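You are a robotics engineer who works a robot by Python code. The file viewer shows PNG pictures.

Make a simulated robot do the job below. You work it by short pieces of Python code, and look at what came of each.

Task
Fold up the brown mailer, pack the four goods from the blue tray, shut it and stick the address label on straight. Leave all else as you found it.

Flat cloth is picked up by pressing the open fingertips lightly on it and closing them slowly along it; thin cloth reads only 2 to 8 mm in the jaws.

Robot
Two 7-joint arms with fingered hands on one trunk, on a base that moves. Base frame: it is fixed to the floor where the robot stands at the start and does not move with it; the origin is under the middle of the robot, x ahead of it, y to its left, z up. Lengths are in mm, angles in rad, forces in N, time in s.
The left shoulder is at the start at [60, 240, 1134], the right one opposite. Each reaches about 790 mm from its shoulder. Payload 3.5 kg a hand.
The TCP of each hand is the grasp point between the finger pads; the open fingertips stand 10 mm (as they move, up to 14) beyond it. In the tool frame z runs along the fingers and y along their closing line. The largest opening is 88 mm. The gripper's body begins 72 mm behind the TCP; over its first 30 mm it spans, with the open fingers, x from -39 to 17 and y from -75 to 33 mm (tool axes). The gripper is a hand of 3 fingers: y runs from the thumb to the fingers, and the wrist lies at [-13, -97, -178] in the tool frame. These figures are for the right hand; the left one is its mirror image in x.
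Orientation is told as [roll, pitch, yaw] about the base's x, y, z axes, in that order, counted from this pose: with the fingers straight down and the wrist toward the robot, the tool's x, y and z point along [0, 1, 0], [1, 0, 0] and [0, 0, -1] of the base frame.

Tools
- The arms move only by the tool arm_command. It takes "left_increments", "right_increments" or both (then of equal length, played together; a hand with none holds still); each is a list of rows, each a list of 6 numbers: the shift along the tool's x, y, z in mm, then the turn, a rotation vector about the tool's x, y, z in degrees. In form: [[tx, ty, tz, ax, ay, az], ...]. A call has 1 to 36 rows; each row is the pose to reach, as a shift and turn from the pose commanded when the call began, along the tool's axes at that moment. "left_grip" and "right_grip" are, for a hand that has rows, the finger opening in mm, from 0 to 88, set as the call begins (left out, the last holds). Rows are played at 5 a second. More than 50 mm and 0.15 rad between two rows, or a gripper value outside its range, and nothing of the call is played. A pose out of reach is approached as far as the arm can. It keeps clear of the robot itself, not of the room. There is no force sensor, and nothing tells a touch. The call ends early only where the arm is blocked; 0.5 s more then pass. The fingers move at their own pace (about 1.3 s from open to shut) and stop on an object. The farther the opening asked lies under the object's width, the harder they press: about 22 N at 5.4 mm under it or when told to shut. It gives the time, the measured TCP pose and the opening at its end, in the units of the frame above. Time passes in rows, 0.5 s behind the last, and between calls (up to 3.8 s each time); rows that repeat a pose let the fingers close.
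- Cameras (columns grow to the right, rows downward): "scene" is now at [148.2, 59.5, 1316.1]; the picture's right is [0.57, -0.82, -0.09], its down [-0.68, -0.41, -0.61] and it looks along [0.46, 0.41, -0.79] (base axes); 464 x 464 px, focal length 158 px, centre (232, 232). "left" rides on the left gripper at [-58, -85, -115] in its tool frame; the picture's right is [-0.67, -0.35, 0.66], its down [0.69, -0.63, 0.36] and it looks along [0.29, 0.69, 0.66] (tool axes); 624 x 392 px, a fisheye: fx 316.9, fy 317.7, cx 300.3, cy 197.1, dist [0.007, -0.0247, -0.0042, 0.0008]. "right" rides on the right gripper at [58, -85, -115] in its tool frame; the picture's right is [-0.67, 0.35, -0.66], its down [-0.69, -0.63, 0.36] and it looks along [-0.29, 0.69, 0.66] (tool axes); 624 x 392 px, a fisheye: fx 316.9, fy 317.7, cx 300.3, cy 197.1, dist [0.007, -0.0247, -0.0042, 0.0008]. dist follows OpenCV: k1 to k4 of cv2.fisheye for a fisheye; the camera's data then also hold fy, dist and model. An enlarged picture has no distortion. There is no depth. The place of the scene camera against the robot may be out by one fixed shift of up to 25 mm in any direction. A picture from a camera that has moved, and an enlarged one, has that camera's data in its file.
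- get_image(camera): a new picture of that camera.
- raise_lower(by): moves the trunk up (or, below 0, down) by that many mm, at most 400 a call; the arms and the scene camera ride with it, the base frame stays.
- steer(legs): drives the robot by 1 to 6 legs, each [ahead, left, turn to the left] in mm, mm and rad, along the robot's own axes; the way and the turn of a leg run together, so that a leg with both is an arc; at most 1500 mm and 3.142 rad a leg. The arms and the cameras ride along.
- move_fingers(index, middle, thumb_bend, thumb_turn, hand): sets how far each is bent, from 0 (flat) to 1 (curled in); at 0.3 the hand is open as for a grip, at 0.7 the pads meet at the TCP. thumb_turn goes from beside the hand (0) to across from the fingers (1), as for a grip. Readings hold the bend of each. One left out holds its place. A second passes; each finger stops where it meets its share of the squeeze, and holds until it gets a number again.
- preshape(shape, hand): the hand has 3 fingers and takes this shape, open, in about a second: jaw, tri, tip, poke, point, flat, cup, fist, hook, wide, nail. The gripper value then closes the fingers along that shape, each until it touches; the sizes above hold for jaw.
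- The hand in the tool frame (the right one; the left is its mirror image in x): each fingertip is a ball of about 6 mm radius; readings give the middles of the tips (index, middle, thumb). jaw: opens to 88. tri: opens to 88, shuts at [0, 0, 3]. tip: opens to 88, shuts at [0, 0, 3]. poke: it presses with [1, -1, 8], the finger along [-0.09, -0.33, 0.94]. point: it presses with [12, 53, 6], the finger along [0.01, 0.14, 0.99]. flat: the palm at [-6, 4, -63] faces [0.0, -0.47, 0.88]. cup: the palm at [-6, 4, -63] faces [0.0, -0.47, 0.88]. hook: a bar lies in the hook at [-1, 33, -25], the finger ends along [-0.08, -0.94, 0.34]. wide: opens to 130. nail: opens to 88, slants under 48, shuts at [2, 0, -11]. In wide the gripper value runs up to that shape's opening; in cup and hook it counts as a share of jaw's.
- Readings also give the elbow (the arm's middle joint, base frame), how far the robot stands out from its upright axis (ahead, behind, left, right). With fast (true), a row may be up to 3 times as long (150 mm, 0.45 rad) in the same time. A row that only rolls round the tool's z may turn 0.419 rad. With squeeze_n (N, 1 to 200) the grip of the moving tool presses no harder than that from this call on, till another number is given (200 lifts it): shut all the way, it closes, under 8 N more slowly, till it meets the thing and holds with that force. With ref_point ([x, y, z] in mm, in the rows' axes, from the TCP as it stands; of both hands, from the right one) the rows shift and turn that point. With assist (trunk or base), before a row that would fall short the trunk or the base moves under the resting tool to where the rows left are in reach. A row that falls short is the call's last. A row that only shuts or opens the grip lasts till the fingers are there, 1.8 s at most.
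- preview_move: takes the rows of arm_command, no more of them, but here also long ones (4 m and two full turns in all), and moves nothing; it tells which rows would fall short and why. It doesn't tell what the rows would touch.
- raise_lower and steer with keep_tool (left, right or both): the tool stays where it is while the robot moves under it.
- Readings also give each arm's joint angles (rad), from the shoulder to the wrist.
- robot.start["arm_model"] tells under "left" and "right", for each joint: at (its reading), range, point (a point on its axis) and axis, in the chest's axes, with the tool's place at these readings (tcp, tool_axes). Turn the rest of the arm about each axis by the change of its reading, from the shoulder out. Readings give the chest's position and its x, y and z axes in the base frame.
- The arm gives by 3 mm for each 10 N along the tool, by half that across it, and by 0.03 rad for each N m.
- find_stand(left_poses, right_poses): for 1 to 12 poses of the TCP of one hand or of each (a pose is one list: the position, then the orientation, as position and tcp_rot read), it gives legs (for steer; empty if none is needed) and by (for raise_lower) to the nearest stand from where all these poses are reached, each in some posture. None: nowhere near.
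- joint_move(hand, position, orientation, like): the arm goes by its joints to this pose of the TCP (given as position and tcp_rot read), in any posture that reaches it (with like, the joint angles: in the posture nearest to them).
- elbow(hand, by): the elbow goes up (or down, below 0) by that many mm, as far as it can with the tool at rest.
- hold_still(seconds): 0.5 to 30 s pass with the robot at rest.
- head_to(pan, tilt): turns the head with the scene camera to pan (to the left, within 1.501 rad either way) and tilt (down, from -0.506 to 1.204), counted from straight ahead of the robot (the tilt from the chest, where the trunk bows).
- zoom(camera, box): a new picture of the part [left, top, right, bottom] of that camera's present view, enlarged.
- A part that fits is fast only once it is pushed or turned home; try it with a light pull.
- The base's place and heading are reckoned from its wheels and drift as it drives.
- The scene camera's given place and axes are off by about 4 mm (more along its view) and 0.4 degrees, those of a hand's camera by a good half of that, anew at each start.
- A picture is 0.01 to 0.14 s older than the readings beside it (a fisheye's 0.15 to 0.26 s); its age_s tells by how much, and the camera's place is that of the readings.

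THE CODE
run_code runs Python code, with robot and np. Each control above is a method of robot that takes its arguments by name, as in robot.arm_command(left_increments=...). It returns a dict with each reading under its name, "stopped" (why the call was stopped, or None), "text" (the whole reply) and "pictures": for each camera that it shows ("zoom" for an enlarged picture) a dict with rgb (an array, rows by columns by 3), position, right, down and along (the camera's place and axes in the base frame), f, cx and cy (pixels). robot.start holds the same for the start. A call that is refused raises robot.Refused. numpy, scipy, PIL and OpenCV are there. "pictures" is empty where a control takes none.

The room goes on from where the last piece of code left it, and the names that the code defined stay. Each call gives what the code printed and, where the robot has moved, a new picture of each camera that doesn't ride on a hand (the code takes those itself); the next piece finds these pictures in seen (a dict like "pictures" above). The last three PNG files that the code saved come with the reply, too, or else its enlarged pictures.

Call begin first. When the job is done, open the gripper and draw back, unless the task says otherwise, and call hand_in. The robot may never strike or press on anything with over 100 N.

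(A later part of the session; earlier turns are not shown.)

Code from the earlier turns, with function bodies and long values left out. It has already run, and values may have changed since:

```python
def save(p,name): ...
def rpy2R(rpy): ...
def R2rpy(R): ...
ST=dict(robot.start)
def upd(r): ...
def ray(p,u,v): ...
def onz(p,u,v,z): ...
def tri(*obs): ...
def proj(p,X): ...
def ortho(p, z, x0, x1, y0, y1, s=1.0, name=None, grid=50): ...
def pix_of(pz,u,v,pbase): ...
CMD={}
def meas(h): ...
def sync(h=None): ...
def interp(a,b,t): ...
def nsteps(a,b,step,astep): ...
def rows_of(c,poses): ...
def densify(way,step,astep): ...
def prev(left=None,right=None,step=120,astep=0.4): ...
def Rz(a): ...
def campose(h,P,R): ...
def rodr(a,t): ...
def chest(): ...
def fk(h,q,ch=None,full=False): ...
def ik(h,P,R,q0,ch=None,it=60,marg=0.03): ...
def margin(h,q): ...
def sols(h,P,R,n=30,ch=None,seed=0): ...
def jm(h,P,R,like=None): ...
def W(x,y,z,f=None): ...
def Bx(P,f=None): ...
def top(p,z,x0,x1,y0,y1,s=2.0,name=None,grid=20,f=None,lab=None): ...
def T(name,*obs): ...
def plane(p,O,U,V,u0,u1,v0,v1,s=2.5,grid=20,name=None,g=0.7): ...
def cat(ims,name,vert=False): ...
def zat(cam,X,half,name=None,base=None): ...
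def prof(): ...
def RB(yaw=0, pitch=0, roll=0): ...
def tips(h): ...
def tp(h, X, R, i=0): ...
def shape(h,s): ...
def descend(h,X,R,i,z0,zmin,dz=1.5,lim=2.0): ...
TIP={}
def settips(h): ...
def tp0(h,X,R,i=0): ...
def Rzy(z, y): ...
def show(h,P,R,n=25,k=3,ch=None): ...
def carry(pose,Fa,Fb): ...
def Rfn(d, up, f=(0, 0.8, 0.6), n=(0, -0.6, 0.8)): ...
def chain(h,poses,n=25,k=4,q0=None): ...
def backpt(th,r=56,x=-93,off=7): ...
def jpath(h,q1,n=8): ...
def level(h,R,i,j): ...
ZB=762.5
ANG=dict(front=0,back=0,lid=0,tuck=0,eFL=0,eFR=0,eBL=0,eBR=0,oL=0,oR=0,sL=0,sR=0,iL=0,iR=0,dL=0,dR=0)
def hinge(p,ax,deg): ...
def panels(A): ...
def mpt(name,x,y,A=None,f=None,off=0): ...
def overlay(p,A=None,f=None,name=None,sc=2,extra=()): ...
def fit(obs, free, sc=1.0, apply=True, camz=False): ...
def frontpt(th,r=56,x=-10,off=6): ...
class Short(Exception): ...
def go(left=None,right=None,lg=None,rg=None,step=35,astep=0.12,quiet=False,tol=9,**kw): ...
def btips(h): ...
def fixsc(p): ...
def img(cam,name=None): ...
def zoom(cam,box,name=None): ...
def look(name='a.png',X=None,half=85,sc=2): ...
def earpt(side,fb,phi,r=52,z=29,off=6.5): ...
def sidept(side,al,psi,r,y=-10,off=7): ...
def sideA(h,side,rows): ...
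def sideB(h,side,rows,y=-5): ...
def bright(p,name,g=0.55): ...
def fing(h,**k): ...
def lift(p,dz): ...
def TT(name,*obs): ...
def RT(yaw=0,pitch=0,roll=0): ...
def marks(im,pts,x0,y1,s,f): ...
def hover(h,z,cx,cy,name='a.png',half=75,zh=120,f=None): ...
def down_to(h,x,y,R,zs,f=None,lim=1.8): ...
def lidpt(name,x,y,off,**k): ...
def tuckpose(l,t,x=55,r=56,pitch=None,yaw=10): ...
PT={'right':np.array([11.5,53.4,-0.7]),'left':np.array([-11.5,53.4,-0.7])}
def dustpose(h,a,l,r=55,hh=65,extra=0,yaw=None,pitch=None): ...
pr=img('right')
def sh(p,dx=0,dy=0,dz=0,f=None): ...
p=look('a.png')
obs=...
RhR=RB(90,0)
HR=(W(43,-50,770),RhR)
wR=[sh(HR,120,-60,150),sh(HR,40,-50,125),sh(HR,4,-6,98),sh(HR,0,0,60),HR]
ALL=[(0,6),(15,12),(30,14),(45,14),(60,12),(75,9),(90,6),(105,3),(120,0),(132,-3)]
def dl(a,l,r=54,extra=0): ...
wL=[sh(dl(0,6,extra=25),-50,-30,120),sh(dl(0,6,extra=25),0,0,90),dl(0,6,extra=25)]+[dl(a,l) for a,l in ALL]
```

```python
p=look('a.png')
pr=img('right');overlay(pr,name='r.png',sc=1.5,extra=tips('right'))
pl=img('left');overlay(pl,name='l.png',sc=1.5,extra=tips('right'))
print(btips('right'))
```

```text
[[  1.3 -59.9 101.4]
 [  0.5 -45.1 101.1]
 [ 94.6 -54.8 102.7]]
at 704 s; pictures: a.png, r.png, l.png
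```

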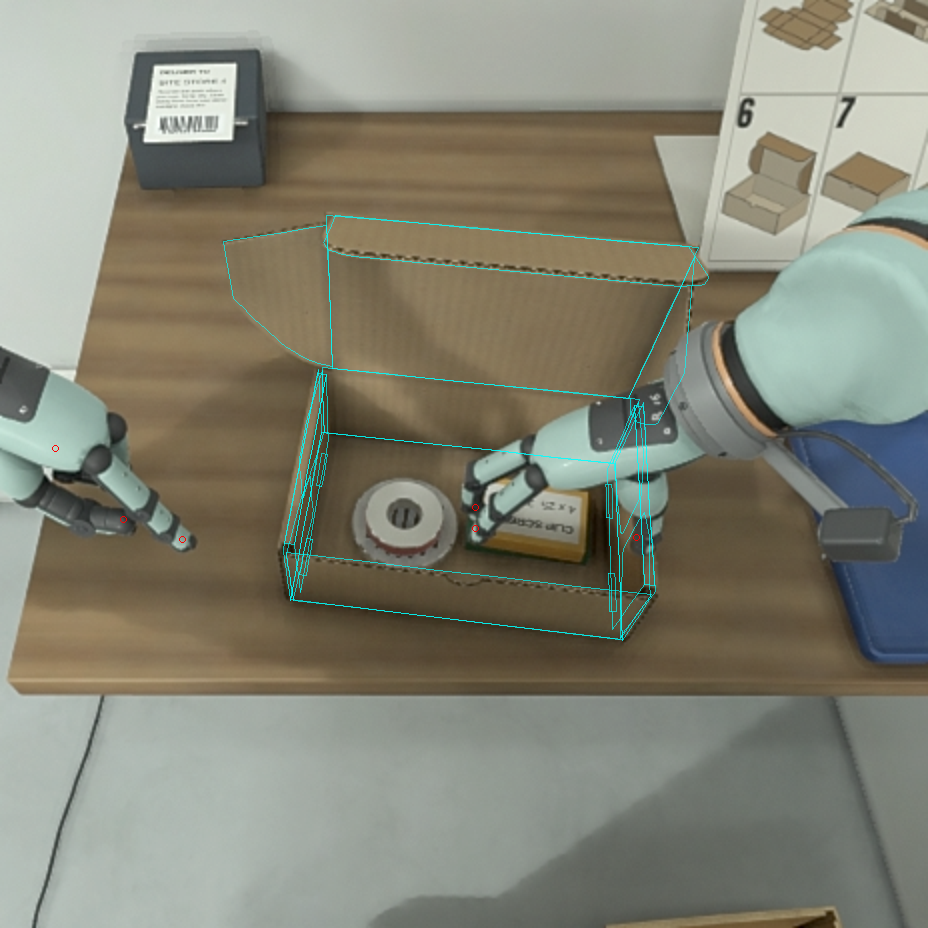

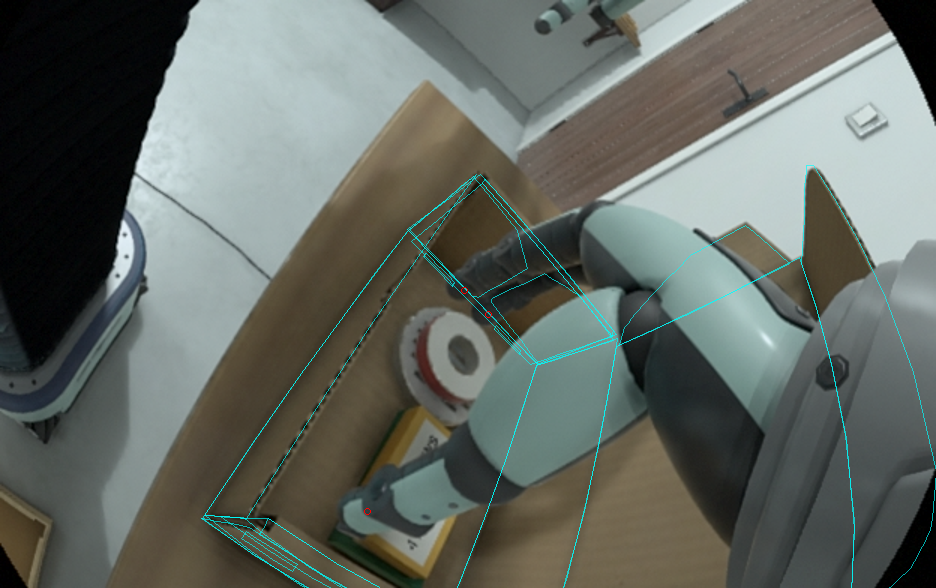

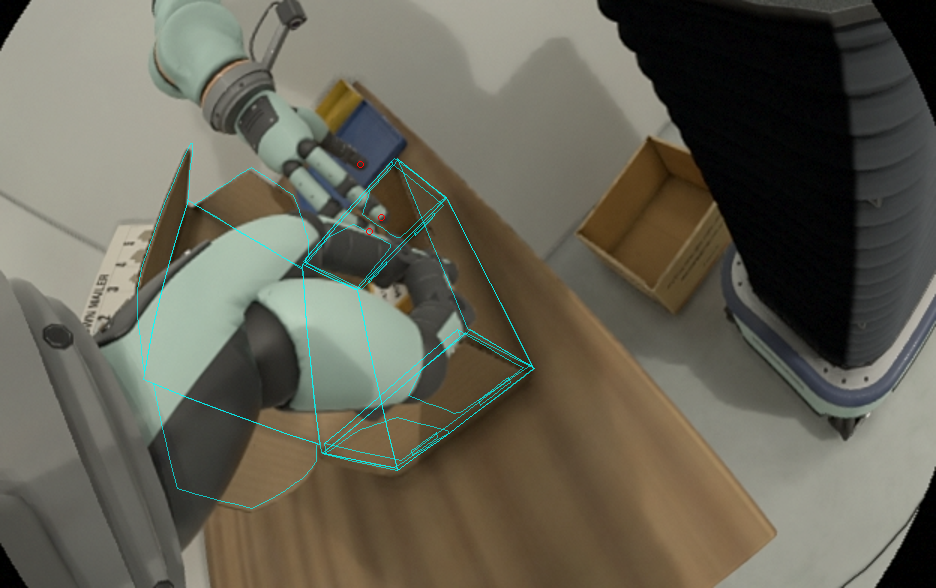

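```python
HR=(W(39,-49,770),RhR)
go(right=[sh(HR,0,0,85),sh(HR,0,0,10)],step=12)
for dz in (4,0,-3,-6):
    go(right=sh(HR,0,0,dz),step=4); print(btips('right').round(1).tolist())
go(left=wL[:2],step=25)
go(left=wL[2],step=15)
robot.hold_still(seconds=0.5)
p=look('a.png')
pl=img('left');overlay(pl,name='l.png',sc=1.5,extra=tips('left'))
print(btips('left'),btips('right'))
```

```text
right box [ 38.3 -48.5 780.5] err [-0.7  0.5  0.5] 0.004 grip 76.9 qmarg 0.54 t 705.9
right box [ 38.4 -47.  774.1] err [-0.6  2.   0.1] 0.004 grip 76.9 qmarg 0.54 t 706.8
[[-7.5, -52.0, 8.8], [-8.3, -37.2, 8.5], [85.8, -46.9, 9.9]]
right box [ 38.3 -49.  771.7] err [-0.7  0.   1.7] 0.005 grip 76.2 qmarg 0.55 t 707.4
[[-7.6, -54.0, 6.6], [-8.4, -39.2, 6.4], [85.7, -49.0, 7.3]]
right box [ 38.4 -48.9 771.6] err [-0.6  0.1  4.6] 0.012 grip 76.1 qmarg 0.57 t 707.9
[[-7.5, -53.9, 6.8], [-6.8, -40.2, 6.6], [85.8, -48.8, 6.9]]
right box [ 38.6 -48.7 771.2] err [-0.4  0.3  7.2] 0.02 grip 76.1 qmarg 0.58 t 708.6
[[-7.3, -53.6, 6.8], [-6.6, -39.9, 6.6], [86.0, -48.8, 6.1]]
left box [-207.3   96.4  984.1] err [ 0.3 -3.4  1.5] 0.005 grip 0.1 qmarg 0.65 t 711.5
left box [-207.5   97.   892.4] err [ 0.1 -2.9 -0.2] 0.005 grip 0.1 qmarg 0.76 t 713.2
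[[-157.5  101.5  139.8]
 [-226.8   99.7  175.2]
 [-184.1   88.3  158.7]] [[ -7.9 -53.2   8.2]
 [ -7.7 -38.6   8.1]
 [ 81.3 -47.2   6.7]]
at 714 s; pictures: scene, a.png, l.png
```

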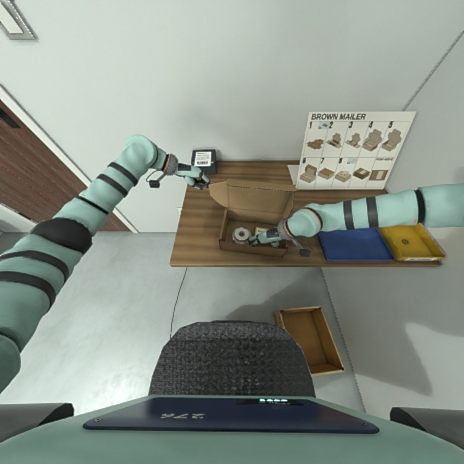

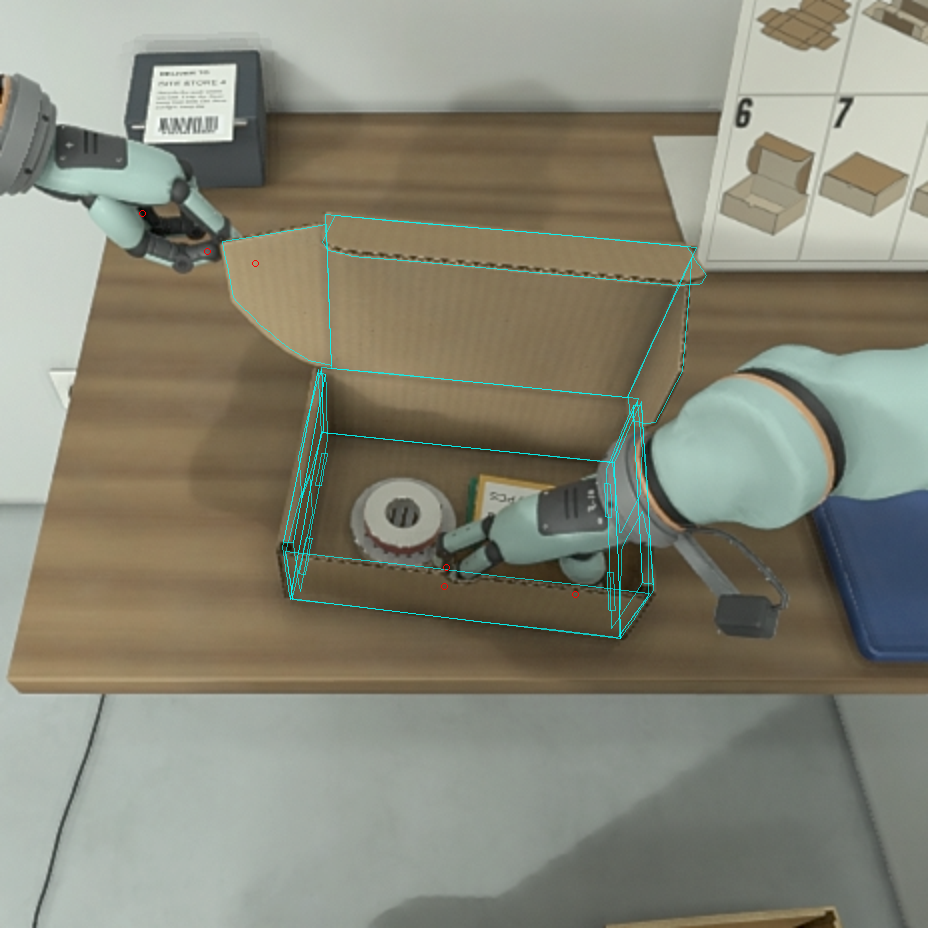

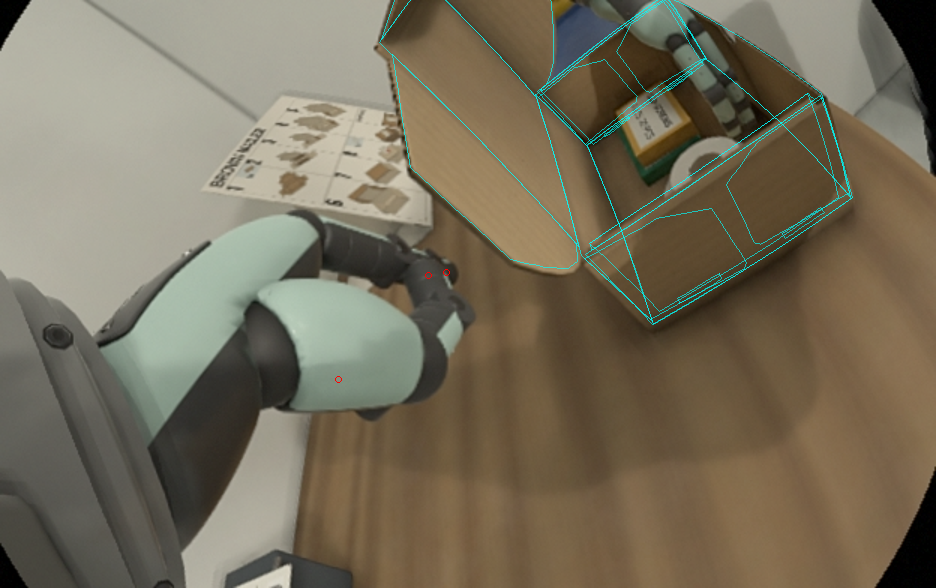

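```python
go(left=[sh(w,0,2,0) for w in wL[3:7]],step=6)
robot.hold_still(seconds=0.5)
ANG.update(lid=14,dL=45)
p=look('a.png')
pl=img('left');overlay(pl,name='l.png',sc=1.5,extra=tips('left'))
pr=img('right');overlay(pr,name='r.png',sc=1.5,extra=tips('left'))
print(btips('left'),btips('right'))
```

```text
left box [-195.5   29.5  876.6] err [-0.3 -0.9  1.3] 0.014 grip 80.4 qmarg 0.74 t 717.1
[[-144.8   32.2  135.9]
 [-221.5   30.9  155.9]
 [-177.    18.9  145.7]] [[ -8.3 -53.1   7.7]
 [ -8.  -38.5   7.6]
 [ 79.8 -47.8   7.3]]
at 719 s; pictures: scene, a.png, l.png, r.png
```

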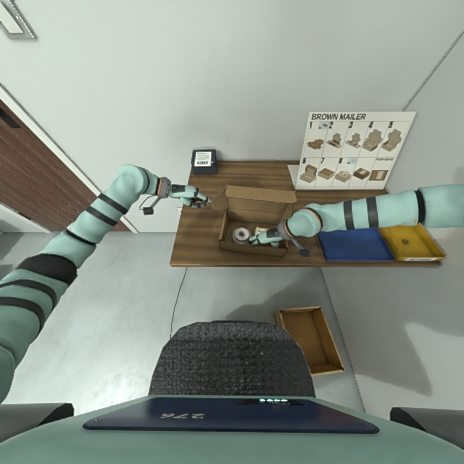

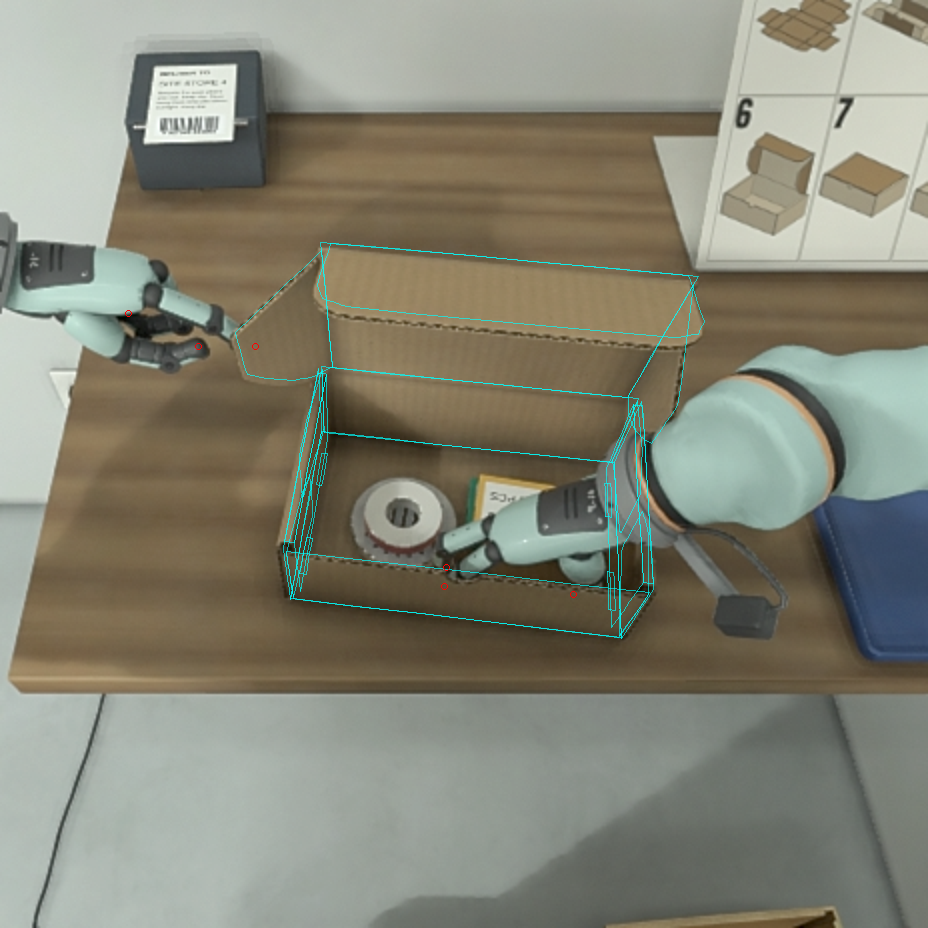

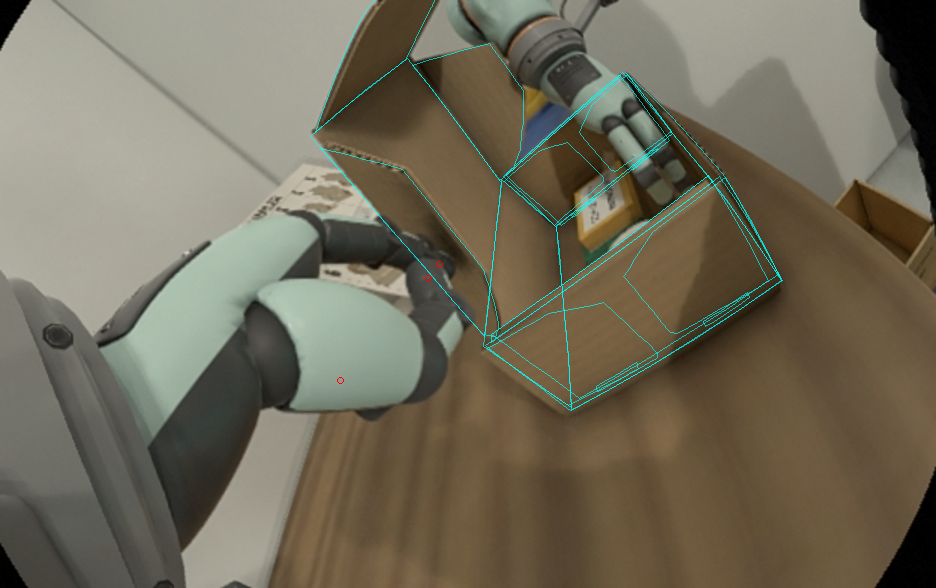

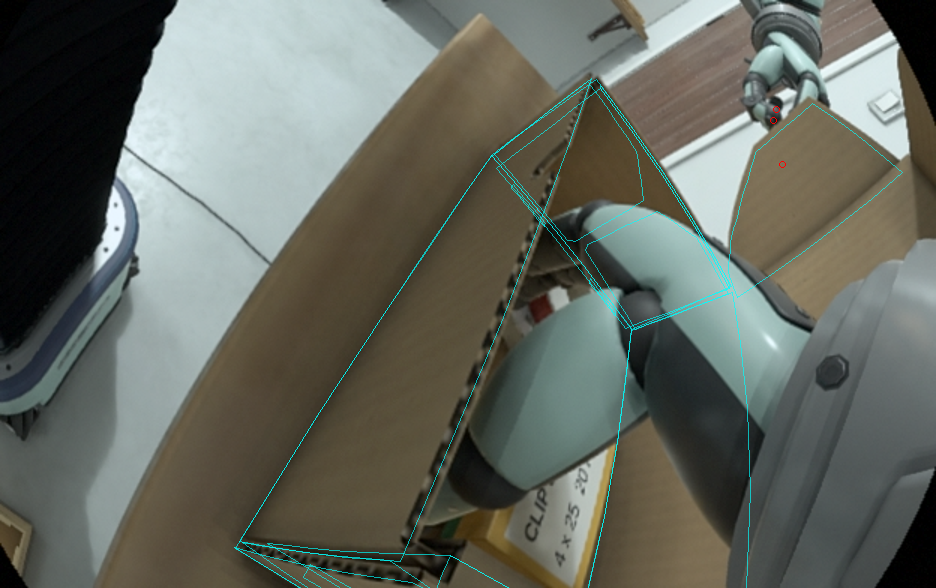

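```python
go(left=[sh(dl(a,l,r=53),0,1,0) for a,l in [(60,13),(75,10),(90,7),(105,4),(120,0),(131,-3)]],step=6)
robot.hold_still(seconds=0.5)
ANG.update(lid=-1,dL=131)
p=look('a.png')
pl=img('left');overlay(pl,name='l.png',sc=1.5,extra=tips('left'))
pr=img('right');overlay(pr,name='r.png',sc=1.5,extra=tips('left'))
print(btips('left'),btips('right'))
```

```text
left box [-115.3   24.7  874.2] err [-2.3 -1.5  1.2] 0.004 grip 0.0 qmarg 0.78 t 725.1
[[ -76.    36.7  146.9]
 [-150.4   11.2  143.6]
 [-103.3   13.8  146.2]] [[ -8.6 -53.    7.7]
 [ -8.3 -38.4   7.6]
 [ 80.1 -49.6   7. ]]
at 727 s; pictures: scene, a.png, l.png, r.png
```

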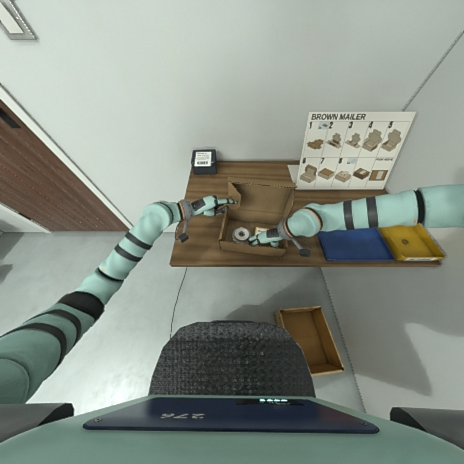

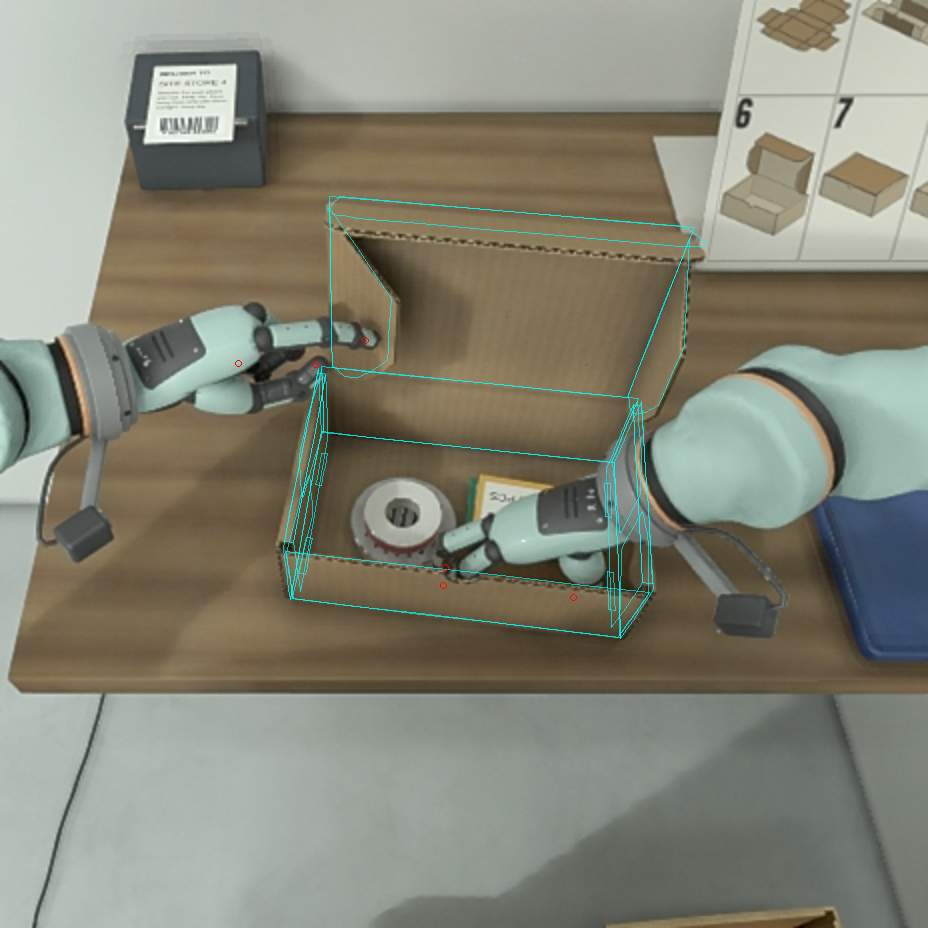

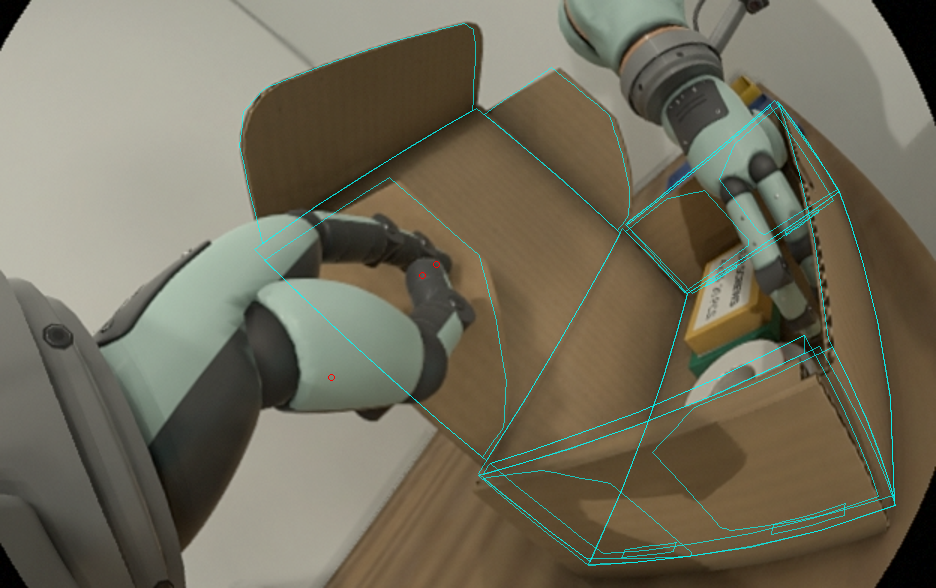

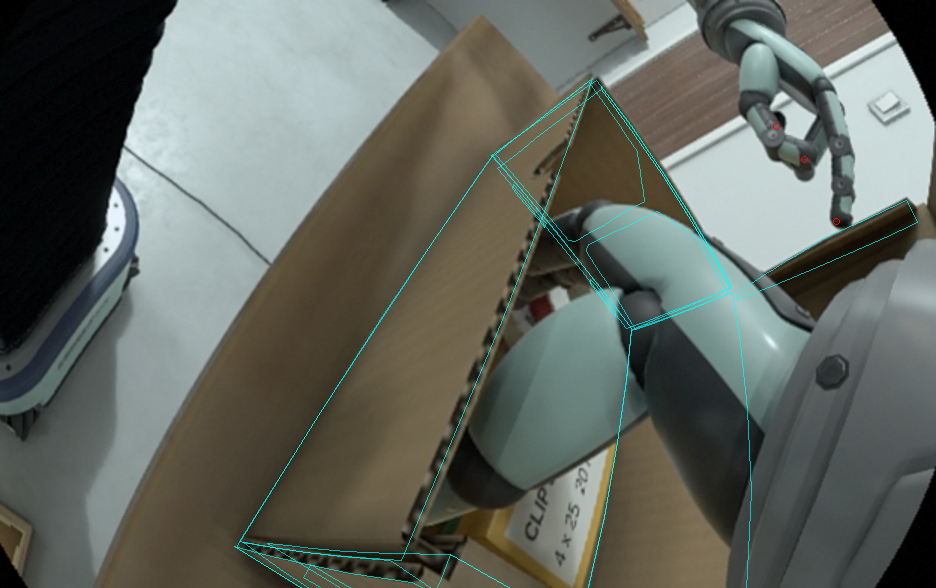

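```python
go(left=[dl(a,l,r=52) for a,l in [(120,0),(105,2),(90,4),(75,4)]]+[dl(75,4,r=52,extra=30)],step=10)
robot.hold_still(seconds=0.5)
ANG.update(lid=6,dL=91)
p=look('a.png')
pl=img('left');overlay(pl,name='l.png',sc=1.5,extra=tips('left'))
pr=img('right');overlay(pr,name='r.png',sc=1.5,extra=tips('left'))
print(btips('left'),btips('right'))
```

```text
left box [-198.1   30.1  876.5] err [ 1.1 -1.6 -0.5] 0.005 grip 0.1 qmarg 0.67 t 732.4
[[-151.5   31.6  139. ]
 [-228.    29.8  153.2]
 [-182.6   18.3  146.8]] [[ -8.5 -53.1   8. ]
 [ -8.2 -38.5   7.9]
 [ 80.2 -49.7   6.9]]
at 734 s; pictures: scene, a.png, l.png, r.png
```

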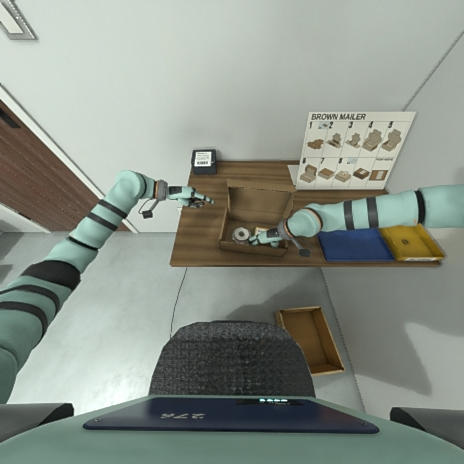

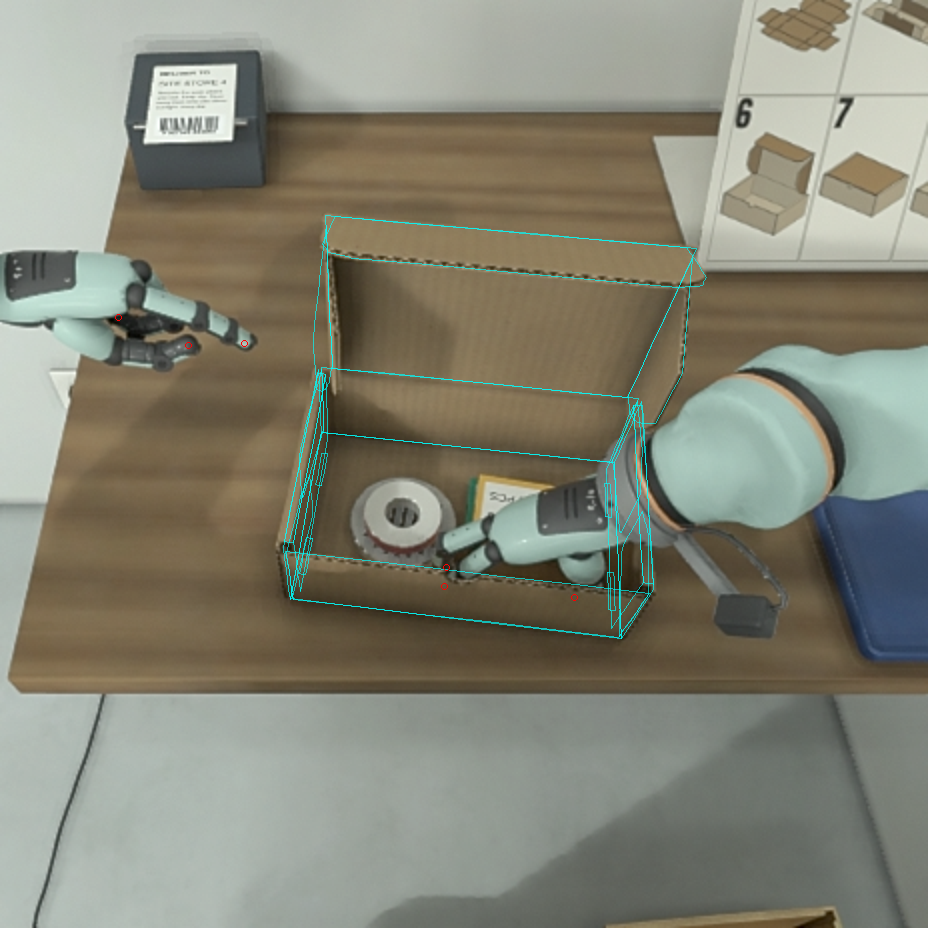

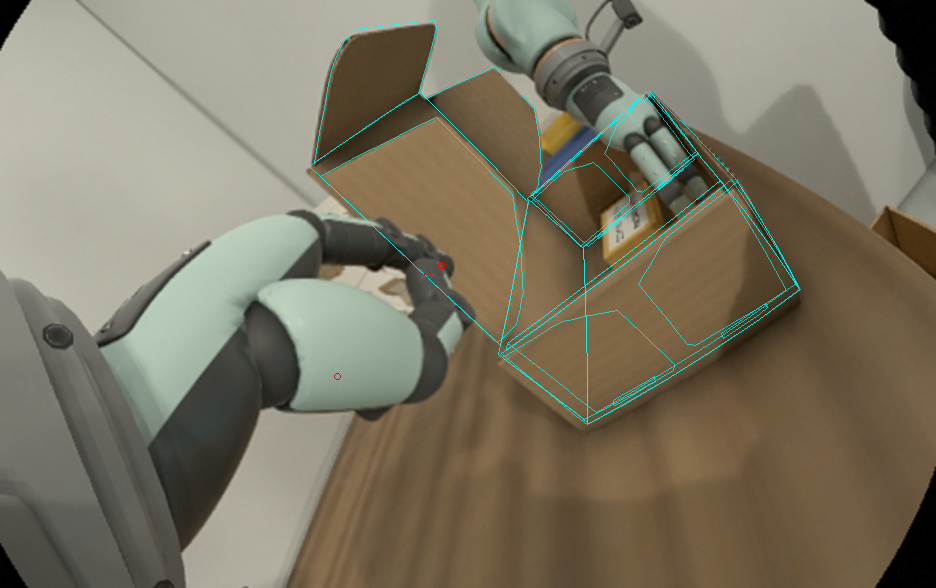

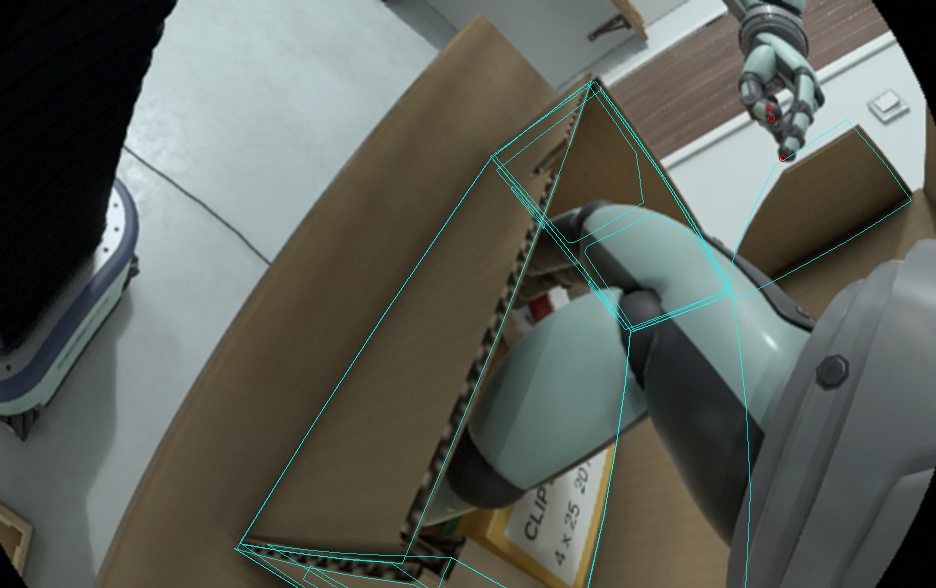

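```python
ANG['dL']=101
go(left=sh(CMD['left'],-40,-90,80),step=25)
go(right=[sh(HR,0,0,10),sh(HR,0,0,60),sh(HR,4,-6,98),sh(HR,40,-50,125),sh(HR,190,-60,140)],step=15)
shape('left','jaw')
go(left=[CMD['left']]*5,lg=42);settips('left');print(TIP['left'])
p=look('a.png')
pl=img('left');overlay(pl,name='l.png',sc=1.5,extra=tips('left'))
pr=img('right');overlay(pr,name='r.png',sc=1.5,extra=tips('right'))
```

```text
left box [-237.   -62.6  958.5] err [ 2.3 -4.3  1.5] 0.007 grip 0.1 qmarg 0.55 t 738.0
right box [ 229.6 -109.2  910.1] err [ 0.6 -0.2  0.1] 0.004 grip 79.1 qmarg 0.3 t 743.5
left box [-237.5  -60.6  958.4] err [ 1.7 -2.3  1.4] 0.006 grip 41.4 qmarg 0.55 t 748.0
[[ -4.6  27.    4.3]
 [  8.8  26.6   2.7]
 [  0.3 -27.3   3.6]]
at 748 s; pictures: scene, a.png, l.png, r.png
```

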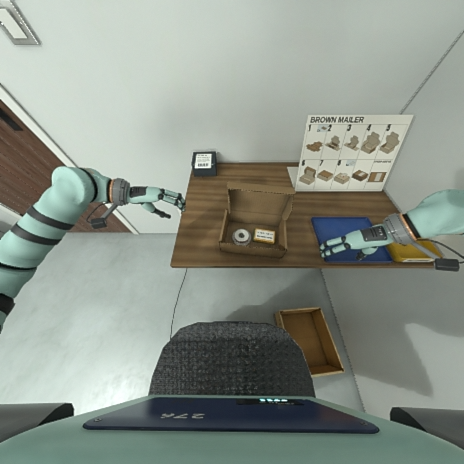

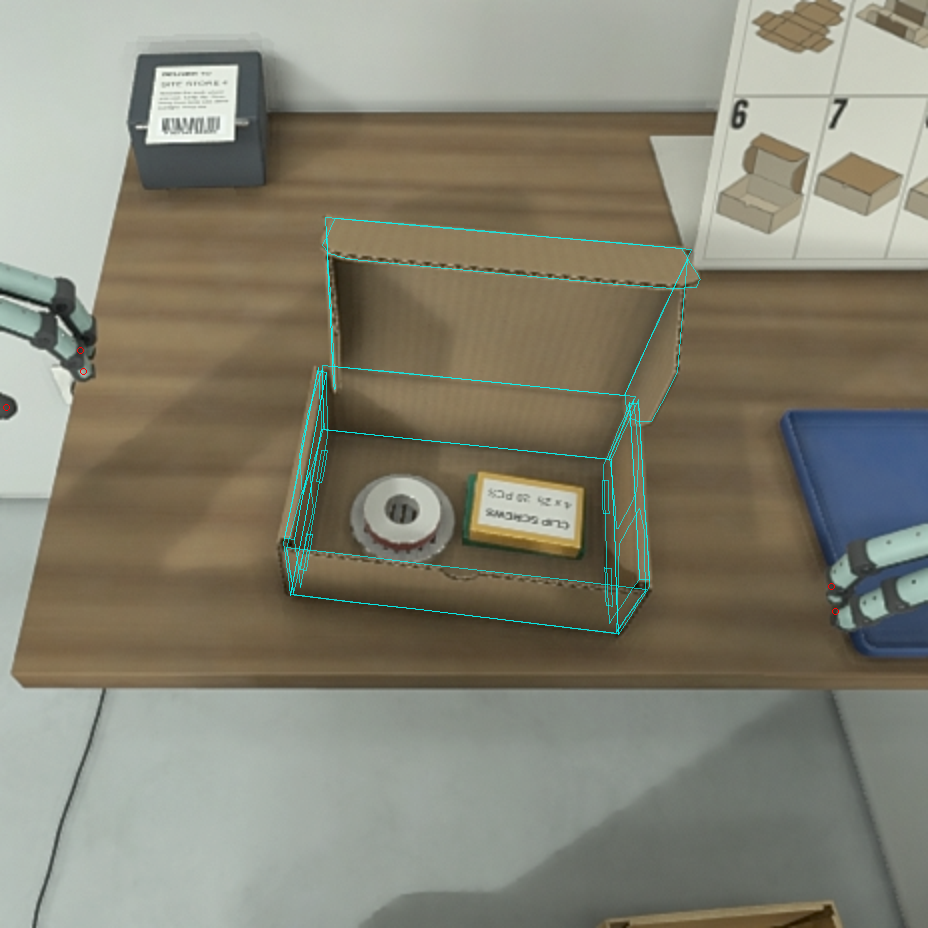

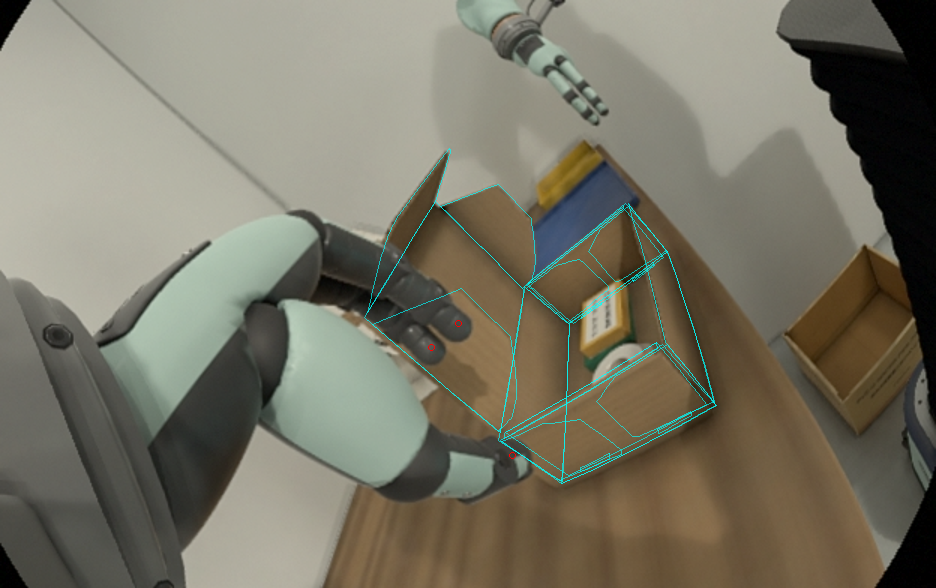

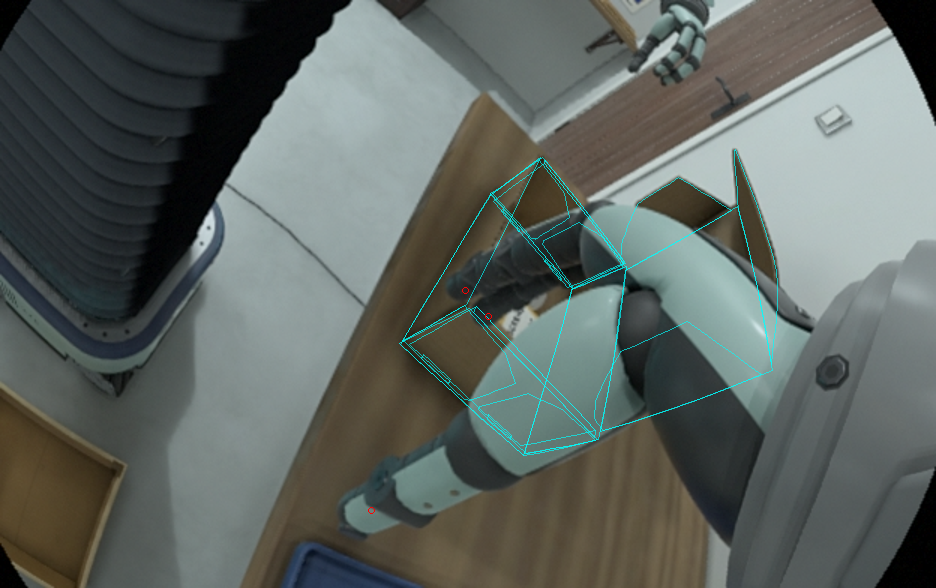

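```python
TL=TIP['left'].copy()
def closepose(l,t,rc,pitch,yaw=-15,x=0,extra=0):
    R=RB(yaw,pitch);X=lidpt('tuck',x,285.5+rc,-(7.5+extra),lid=l,tuck=t)
    return (X-R@TL[2],R)
def lidco(X,l):
    A=dict(ANG);A['lid']=l;M=panels(A)['lid'][0];b=Bx(X);v=np.linalg.inv(M)@np.array([b[0],b[1],b[2]-ZB,1]);return v[:3]
def rep(w,l,t):
    T=w[0]+TL@w[1].T
    tip=Bx(lidpt('tuck',0,354,0,lid=l,tuck=t))
    print(l,t,'thumb',(Bx(T[2])-[0,0,ZB]).round(1),'fingers in lid co (dist from corner, gap)',[(round(285.5-lidco(x,l)[1],1),round(-lidco(x,l)[2]-7.5,1)) for x in T[:2]],'tuck tip',(tip[1:]-[0,ZB]).round(1))
CP=[(6,63,48,22),(12,65,47.5,24),(20,66,47,27),(30,68,46,31),(40,70,45,36),(50,71,44,42),(54,80,43,46),(57,92,42,48),(59,103,41,48),(63,104,41,51),(67,103,41,55),(71,101,41,58)]
wC=[closepose(*c) for c in CP]
for c,w in zip(CP,wC): rep(w,c[0],c[1])
pre=[sh(wC[0],-120,-40,50),sh(wC[0],0,0,30)]
o=chain('left',[CMD['left']]+pre+wC,q0=ST['left_joint angles'])
o=chain('left',pre+wC)
BS=(W(0,85,ZB+52),RB(87,0))
wB=[sh(BS,230,-80,95),sh(BS,230,45,90),sh(BS,0,45,40),sh(BS,0,15,0),BS]
o=chain('right',[CMD['right']]+wB,q0=ST['right_joint angles'])
print((Bx(BS[0]+BS[1]@np.array([5,45,2])),Bx(BS[0]+BS[1]@np.array([0,-45,2]))))
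```

```text
6 63 thumb [  0.   26.1 238.7] fingers in lid co (dist from corner, gap) [(np.float64(-45.2), np.float64(1.9)), (np.float64(-46.4), np.float64(4.5))] tuck tip [  4.3 240. ]
12 65 thumb [ -0.    8.8 230.9] fingers in lid co (dist from corner, gap) [(np.float64(-40.3), np.float64(2.4)), (np.float64(-41.2), np.float64(5.1))] tuck tip [-13.4 229.3]
20 66 thumb [  0.  -12.3 219.2] fingers in lid co (dist from corner, gap) [(np.float64(-35.1), np.float64(3.5)), (np.float64(-35.6), np.float64(6.2))] tuck tip [-34.5 214.2]
30 68 thumb [  0.  -35.5 200.2] fingers in lid co (dist from corner, gap) [(np.float64(-28.1), np.float64(4.4)), (np.float64(-28.1), np.float64(7.0))] tuck tip [-57.1 190.5]
40 70 thumb [ -0.  -54.7 177.6] fingers in lid co (dist from corner, gap) [(np.float64(-22.0), np.float64(4.8)), (np.float64(-21.5), np.float64(7.3))] tuck tip [-74.9 163.4]
50 71 thumb [  0.  -69.8 153.1] fingers in lid co (dist from corner, gap) [(np.float64(-17.5), np.float64(5.5)), (np.float64(-16.5), np.float64(7.7))] tuck tip [-87.7 134.8]
54 80 thumb [ -0.  -71.1 137.2] fingers in lid co (dist from corner, gap) [(np.float64(-11.0), np.float64(3.8)), (np.float64(-9.8), np.float64(5.8))] tuck tip [-85.2 114.7]
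57 92 thumb [  0.  -67.7 123.3] fingers in lid co (dist from corner, gap) [(np.float64(-1.2), np.float64(2.7)), (np.float64(-0.0), np.float64(4.5))] tuck tip [-76.1  97.1]
59 103 thumb [  0.  -62.4 114.4] fingers in lid co (dist from corner, gap) [(np.float64(8.5), np.float64(3.1)), (np.float64(9.8), np.float64(4.9))] tuck tip [-65.  86.]
63 104 thumb [ -0.  -64.3 104.4] fingers in lid co (dist from corner, gap) [(np.float64(10.2), np.float64(3.1)), (np.float64(11.6), np.float64(4.7))] tuck tip [-64.5  75.9]
67 103 thumb [ -0.  -66.9  94.8] fingers in lid co (dist from corner, gap) [(np.float64(9.4), np.float64(3.3)), (np.float64(11.0), np.float64(4.7))] tuck tip [-65.5  66.3]
71 101 thumb [ -0.  -69.4  85.3] fingers in lid co (dist from corner, gap) [(np.float64(8.9), np.float64(3.3)), (np.float64(10.6), np.float64(4.4))] tuck tip [-67.1  56.9]
   0.34 [ 0.568  0.977 -0.267  1.867  2.325 -1.271 -0.565] [ 0.939  0.407 -1.565  1.938 -0.412 -1.7    2.21 ] [-506. -355.  991.]
   0.35 [ 1.071  0.487 -0.485  2.163  1.142 -2.044  1.4  ] [ 0.789  0.396 -1.43   1.937 -0.561 -1.522  2.041] [-369. -204. 1000.]
   0.13 [ 0.885 -0.262 -0.036  2.151  0.729 -2.284  0.737] [ 0.33   0.217 -1.024  1.926 -0.942 -0.927  1.557] [-172. -252.  929.]
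   0.04 [ 0.884 -0.361  0.022  2.151  0.638 -2.26   0.616] [ 0.239  0.153 -0.946  1.923 -1.007 -0.792  1.453] [-146. -261.  934.]
   0.03 [ 0.966  0.218 -0.306  2.156  2.627  2.211  2.786] [-0.211 -0.313 -0.609  1.899  2.823  0.097  2.972] [-303. -216.  953.]
   0.31 [ 1.552  1.821 -1.791  2.206 -1.086  0.823  1.699] [ 1.554  0.749 -1.768  1.226 -0.921  0.72   1.859] [ 487. -292. 1224.]
(array([-45.2  ,  82.362, 812.5  ]), array([ 44.938,  82.645, 812.5  ]))
at 748 s; pictures: none, as the robot has not moved
```

```python
go(left=[CMD['left']]*3,lg=50);upd(robot.hold_still(seconds=0.5));settips('left');TL=TIP['left'].copy();print(TL)
CP=[(6,63,48,24),(12,65,47.5,27),(20,66,47,31),(30,68,46,36),(40,70,45,42),(50,71,44,48),(54,80,43,51),(57,92,42,50),(59,103,41,46),(63,104,41,48),(67,103,41,52),(71,101,41,55)]
wC=[closepose(*c) for c in CP]
for c,w in zip(CP,wC): rep(w,c[0],c[1])
pre=[sh(wC[0],-140,-50,50),sh(wC[0],0,0,25)]
go(left=pre,step=30)
robot.hold_still(seconds=0.5)
p=look('a.png',X=W(0,0,880))
pl=img('left');overlay(pl,name='l.png',sc=1.5,extra=tips('left'))
print(btips('left'),np.round(ST['left_joint angles'],2))
```

```text
left box [-237.6  -60.6  958.3] err [ 1.6 -2.3  1.3] 0.006 grip 49.8 qmarg 0.55 t 748.9
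[[ -4.9  30.3   3.7]
 [  9.   30.7   3.2]
 [  0.1 -31.2   3.2]]
6 63 thumb [  0.   26.1 238.7] fingers in lid co (dist from corner, gap) [(np.float64(-49.7), np.float64(7.7)), (np.float64(-50.1), np.float64(11.5))] tuck tip [  4.3 240. ]
12 65 thumb [ -0.    8.8 230.9] fingers in lid co (dist from corner, gap) [(np.float64(-45.4), np.float64(8.3)), (np.float64(-45.4), np.float64(12.1))] tuck tip [-13.4 229.3]
20 66 thumb [  0.  -12.3 219.2] fingers in lid co (dist from corner, gap) [(np.float64(-40.8), np.float64(9.6)), (np.float64(-40.3), np.float64(13.3))] tuck tip [-34.5 214.2]
30 68 thumb [  0.  -35.5 200.2] fingers in lid co (dist from corner, gap) [(np.float64(-34.2), np.float64(10.9)), (np.float64(-33.1), np.float64(14.4))] tuck tip [-57.1 190.5]
40 70 thumb [ -0.  -54.7 177.6] fingers in lid co (dist from corner, gap) [(np.float64(-28.5), np.float64(11.9)), (np.float64(-26.8), np.float64(15.1))] tuck tip [-74.9 163.4]
50 71 thumb [  0.  -69.8 153.1] fingers in lid co (dist from corner, gap) [(np.float64(-23.5), np.float64(13.0)), (np.float64(-21.3), np.float64(15.8))] tuck tip [-87.7 134.8]
54 80 thumb [ -0.  -71.1 137.2] fingers in lid co (dist from corner, gap) [(np.float64(-15.9), np.float64(11.3)), (np.float64(-13.5), np.float64(14.0))] tuck tip [-85.2 114.7]
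57 92 thumb [  0.  -67.7 123.3] fingers in lid co (dist from corner, gap) [(np.float64(-2.9), np.float64(10.0)), (np.float64(-0.4), np.float64(12.5))] tuck tip [-76.1  97.1]
59 103 thumb [  0.  -62.4 114.4] fingers in lid co (dist from corner, gap) [(np.float64(11.3), np.float64(9.7)), (np.float64(13.9), np.float64(12.2))] tuck tip [-65.  86.]
63 104 thumb [ -0.  -64.3 104.4] fingers in lid co (dist from corner, gap) [(np.float64(14.1), np.float64(9.5)), (np.float64(16.8), np.float64(11.8))] tuck tip [-64.5  75.9]
67 103 thumb [ -0.  -66.9  94.8] fingers in lid co (dist from corner, gap) [(np.float64(13.4), np.float64(9.7)), (np.float64(16.2), np.float64(11.7))] tuck tip [-65.5  66.3]
71 101 thumb [ -0.  -69.4  85.3] fingers in lid co (dist from corner, gap) [(np.float64(13.0), np.float64(9.6)), (np.float64(15.9), np.float64(11.4))] tuck tip [-67.1  56.9]
left box [   9.    50.8 1041.8] err [ 1.9 -1.5 -0. ] 0.003 grip 49.9 qmarg 0.67 t 753.0
[[ 21.4  77.7 288.3]
 [  8.   81.5 288.9]
 [  1.8  24.6 263.7]] [ 1.36  0.36 -0.88  1.84  0.92 -1.78  1.59]
at 754 s; pictures: scene, a.png, l.png
```

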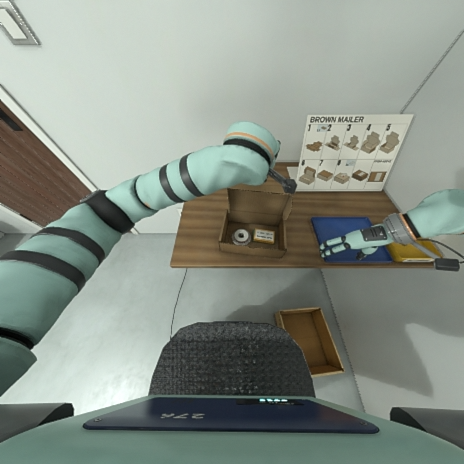

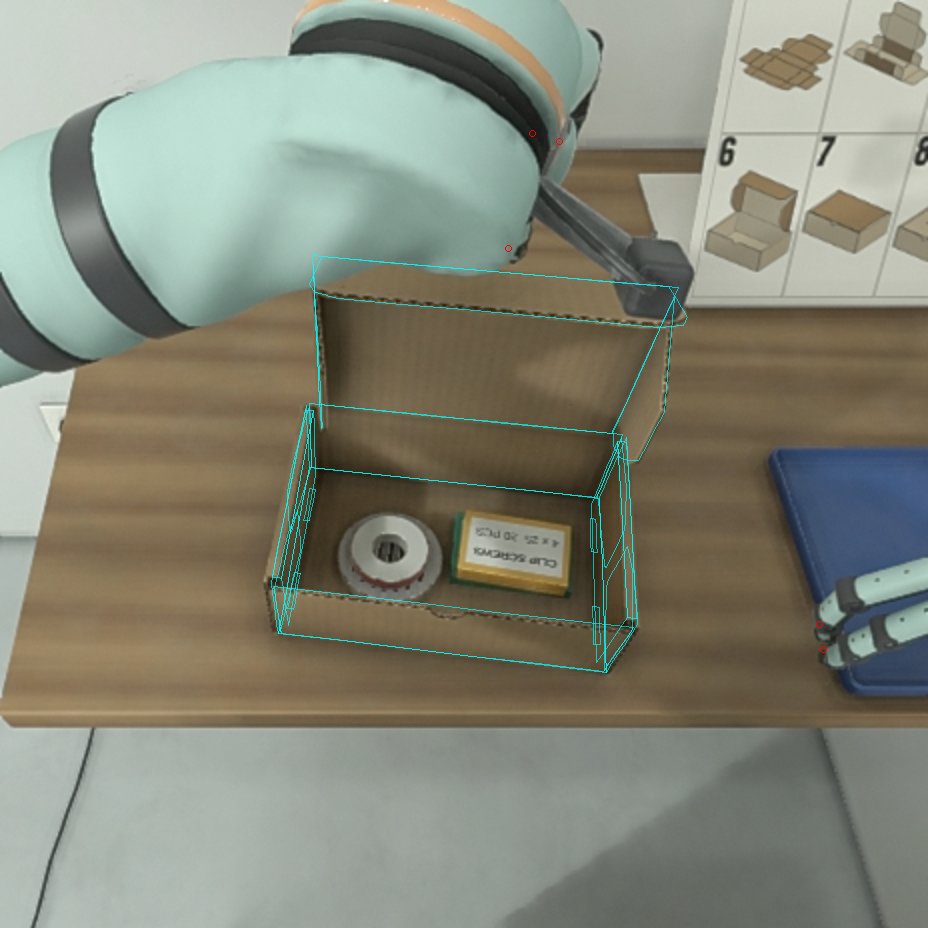

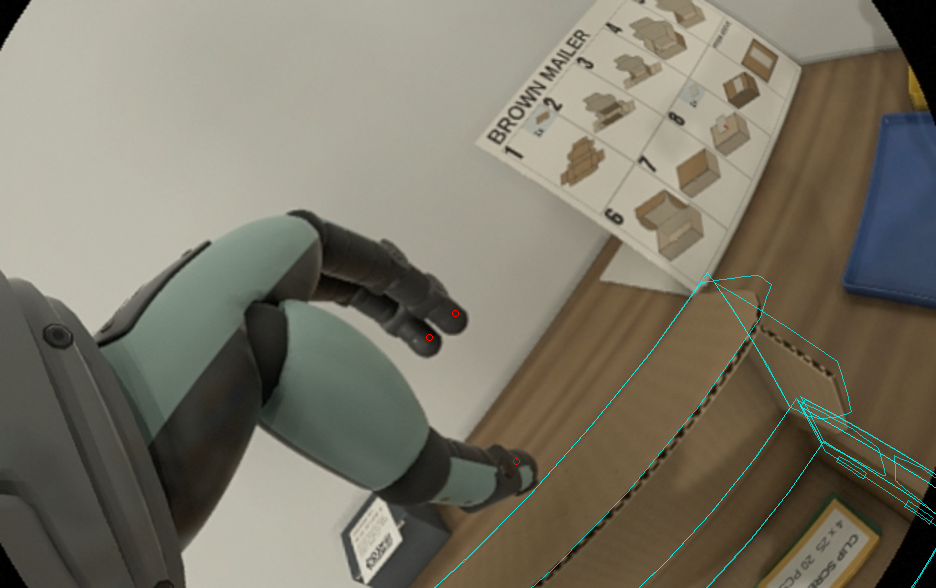

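```python
go(left=wC[:5],step=7)
robot.hold_still(seconds=0.5)
ANG.update(lid=40,tuck=70)
p=look('a.png',X=W(0,0,840))
pl=img('left');overlay(pl,name='l.png',sc=1.5,extra=tips('left'))
pr=img('right');overlay(pr,name='r.png',sc=1.5,extra=tips('left'))
print(btips('left'),np.round(ST['left_joint angles'],2))
```

```text
left box [  5.8 -35.9 965.5] err [ 0.2 -1.5  2.1] 0.003 grip 50.8 qmarg 0.34 t 758.2
[[ 16.9 -13.  220.6]
 [  3.5  -9.5 221.2]
 [  0.6 -56.6 179.2]] [ 1.08  0.4  -1.21  2.18  0.26 -1.82  1.86]
at 759 s; pictures: scene, a.png, l.png, r.png
```

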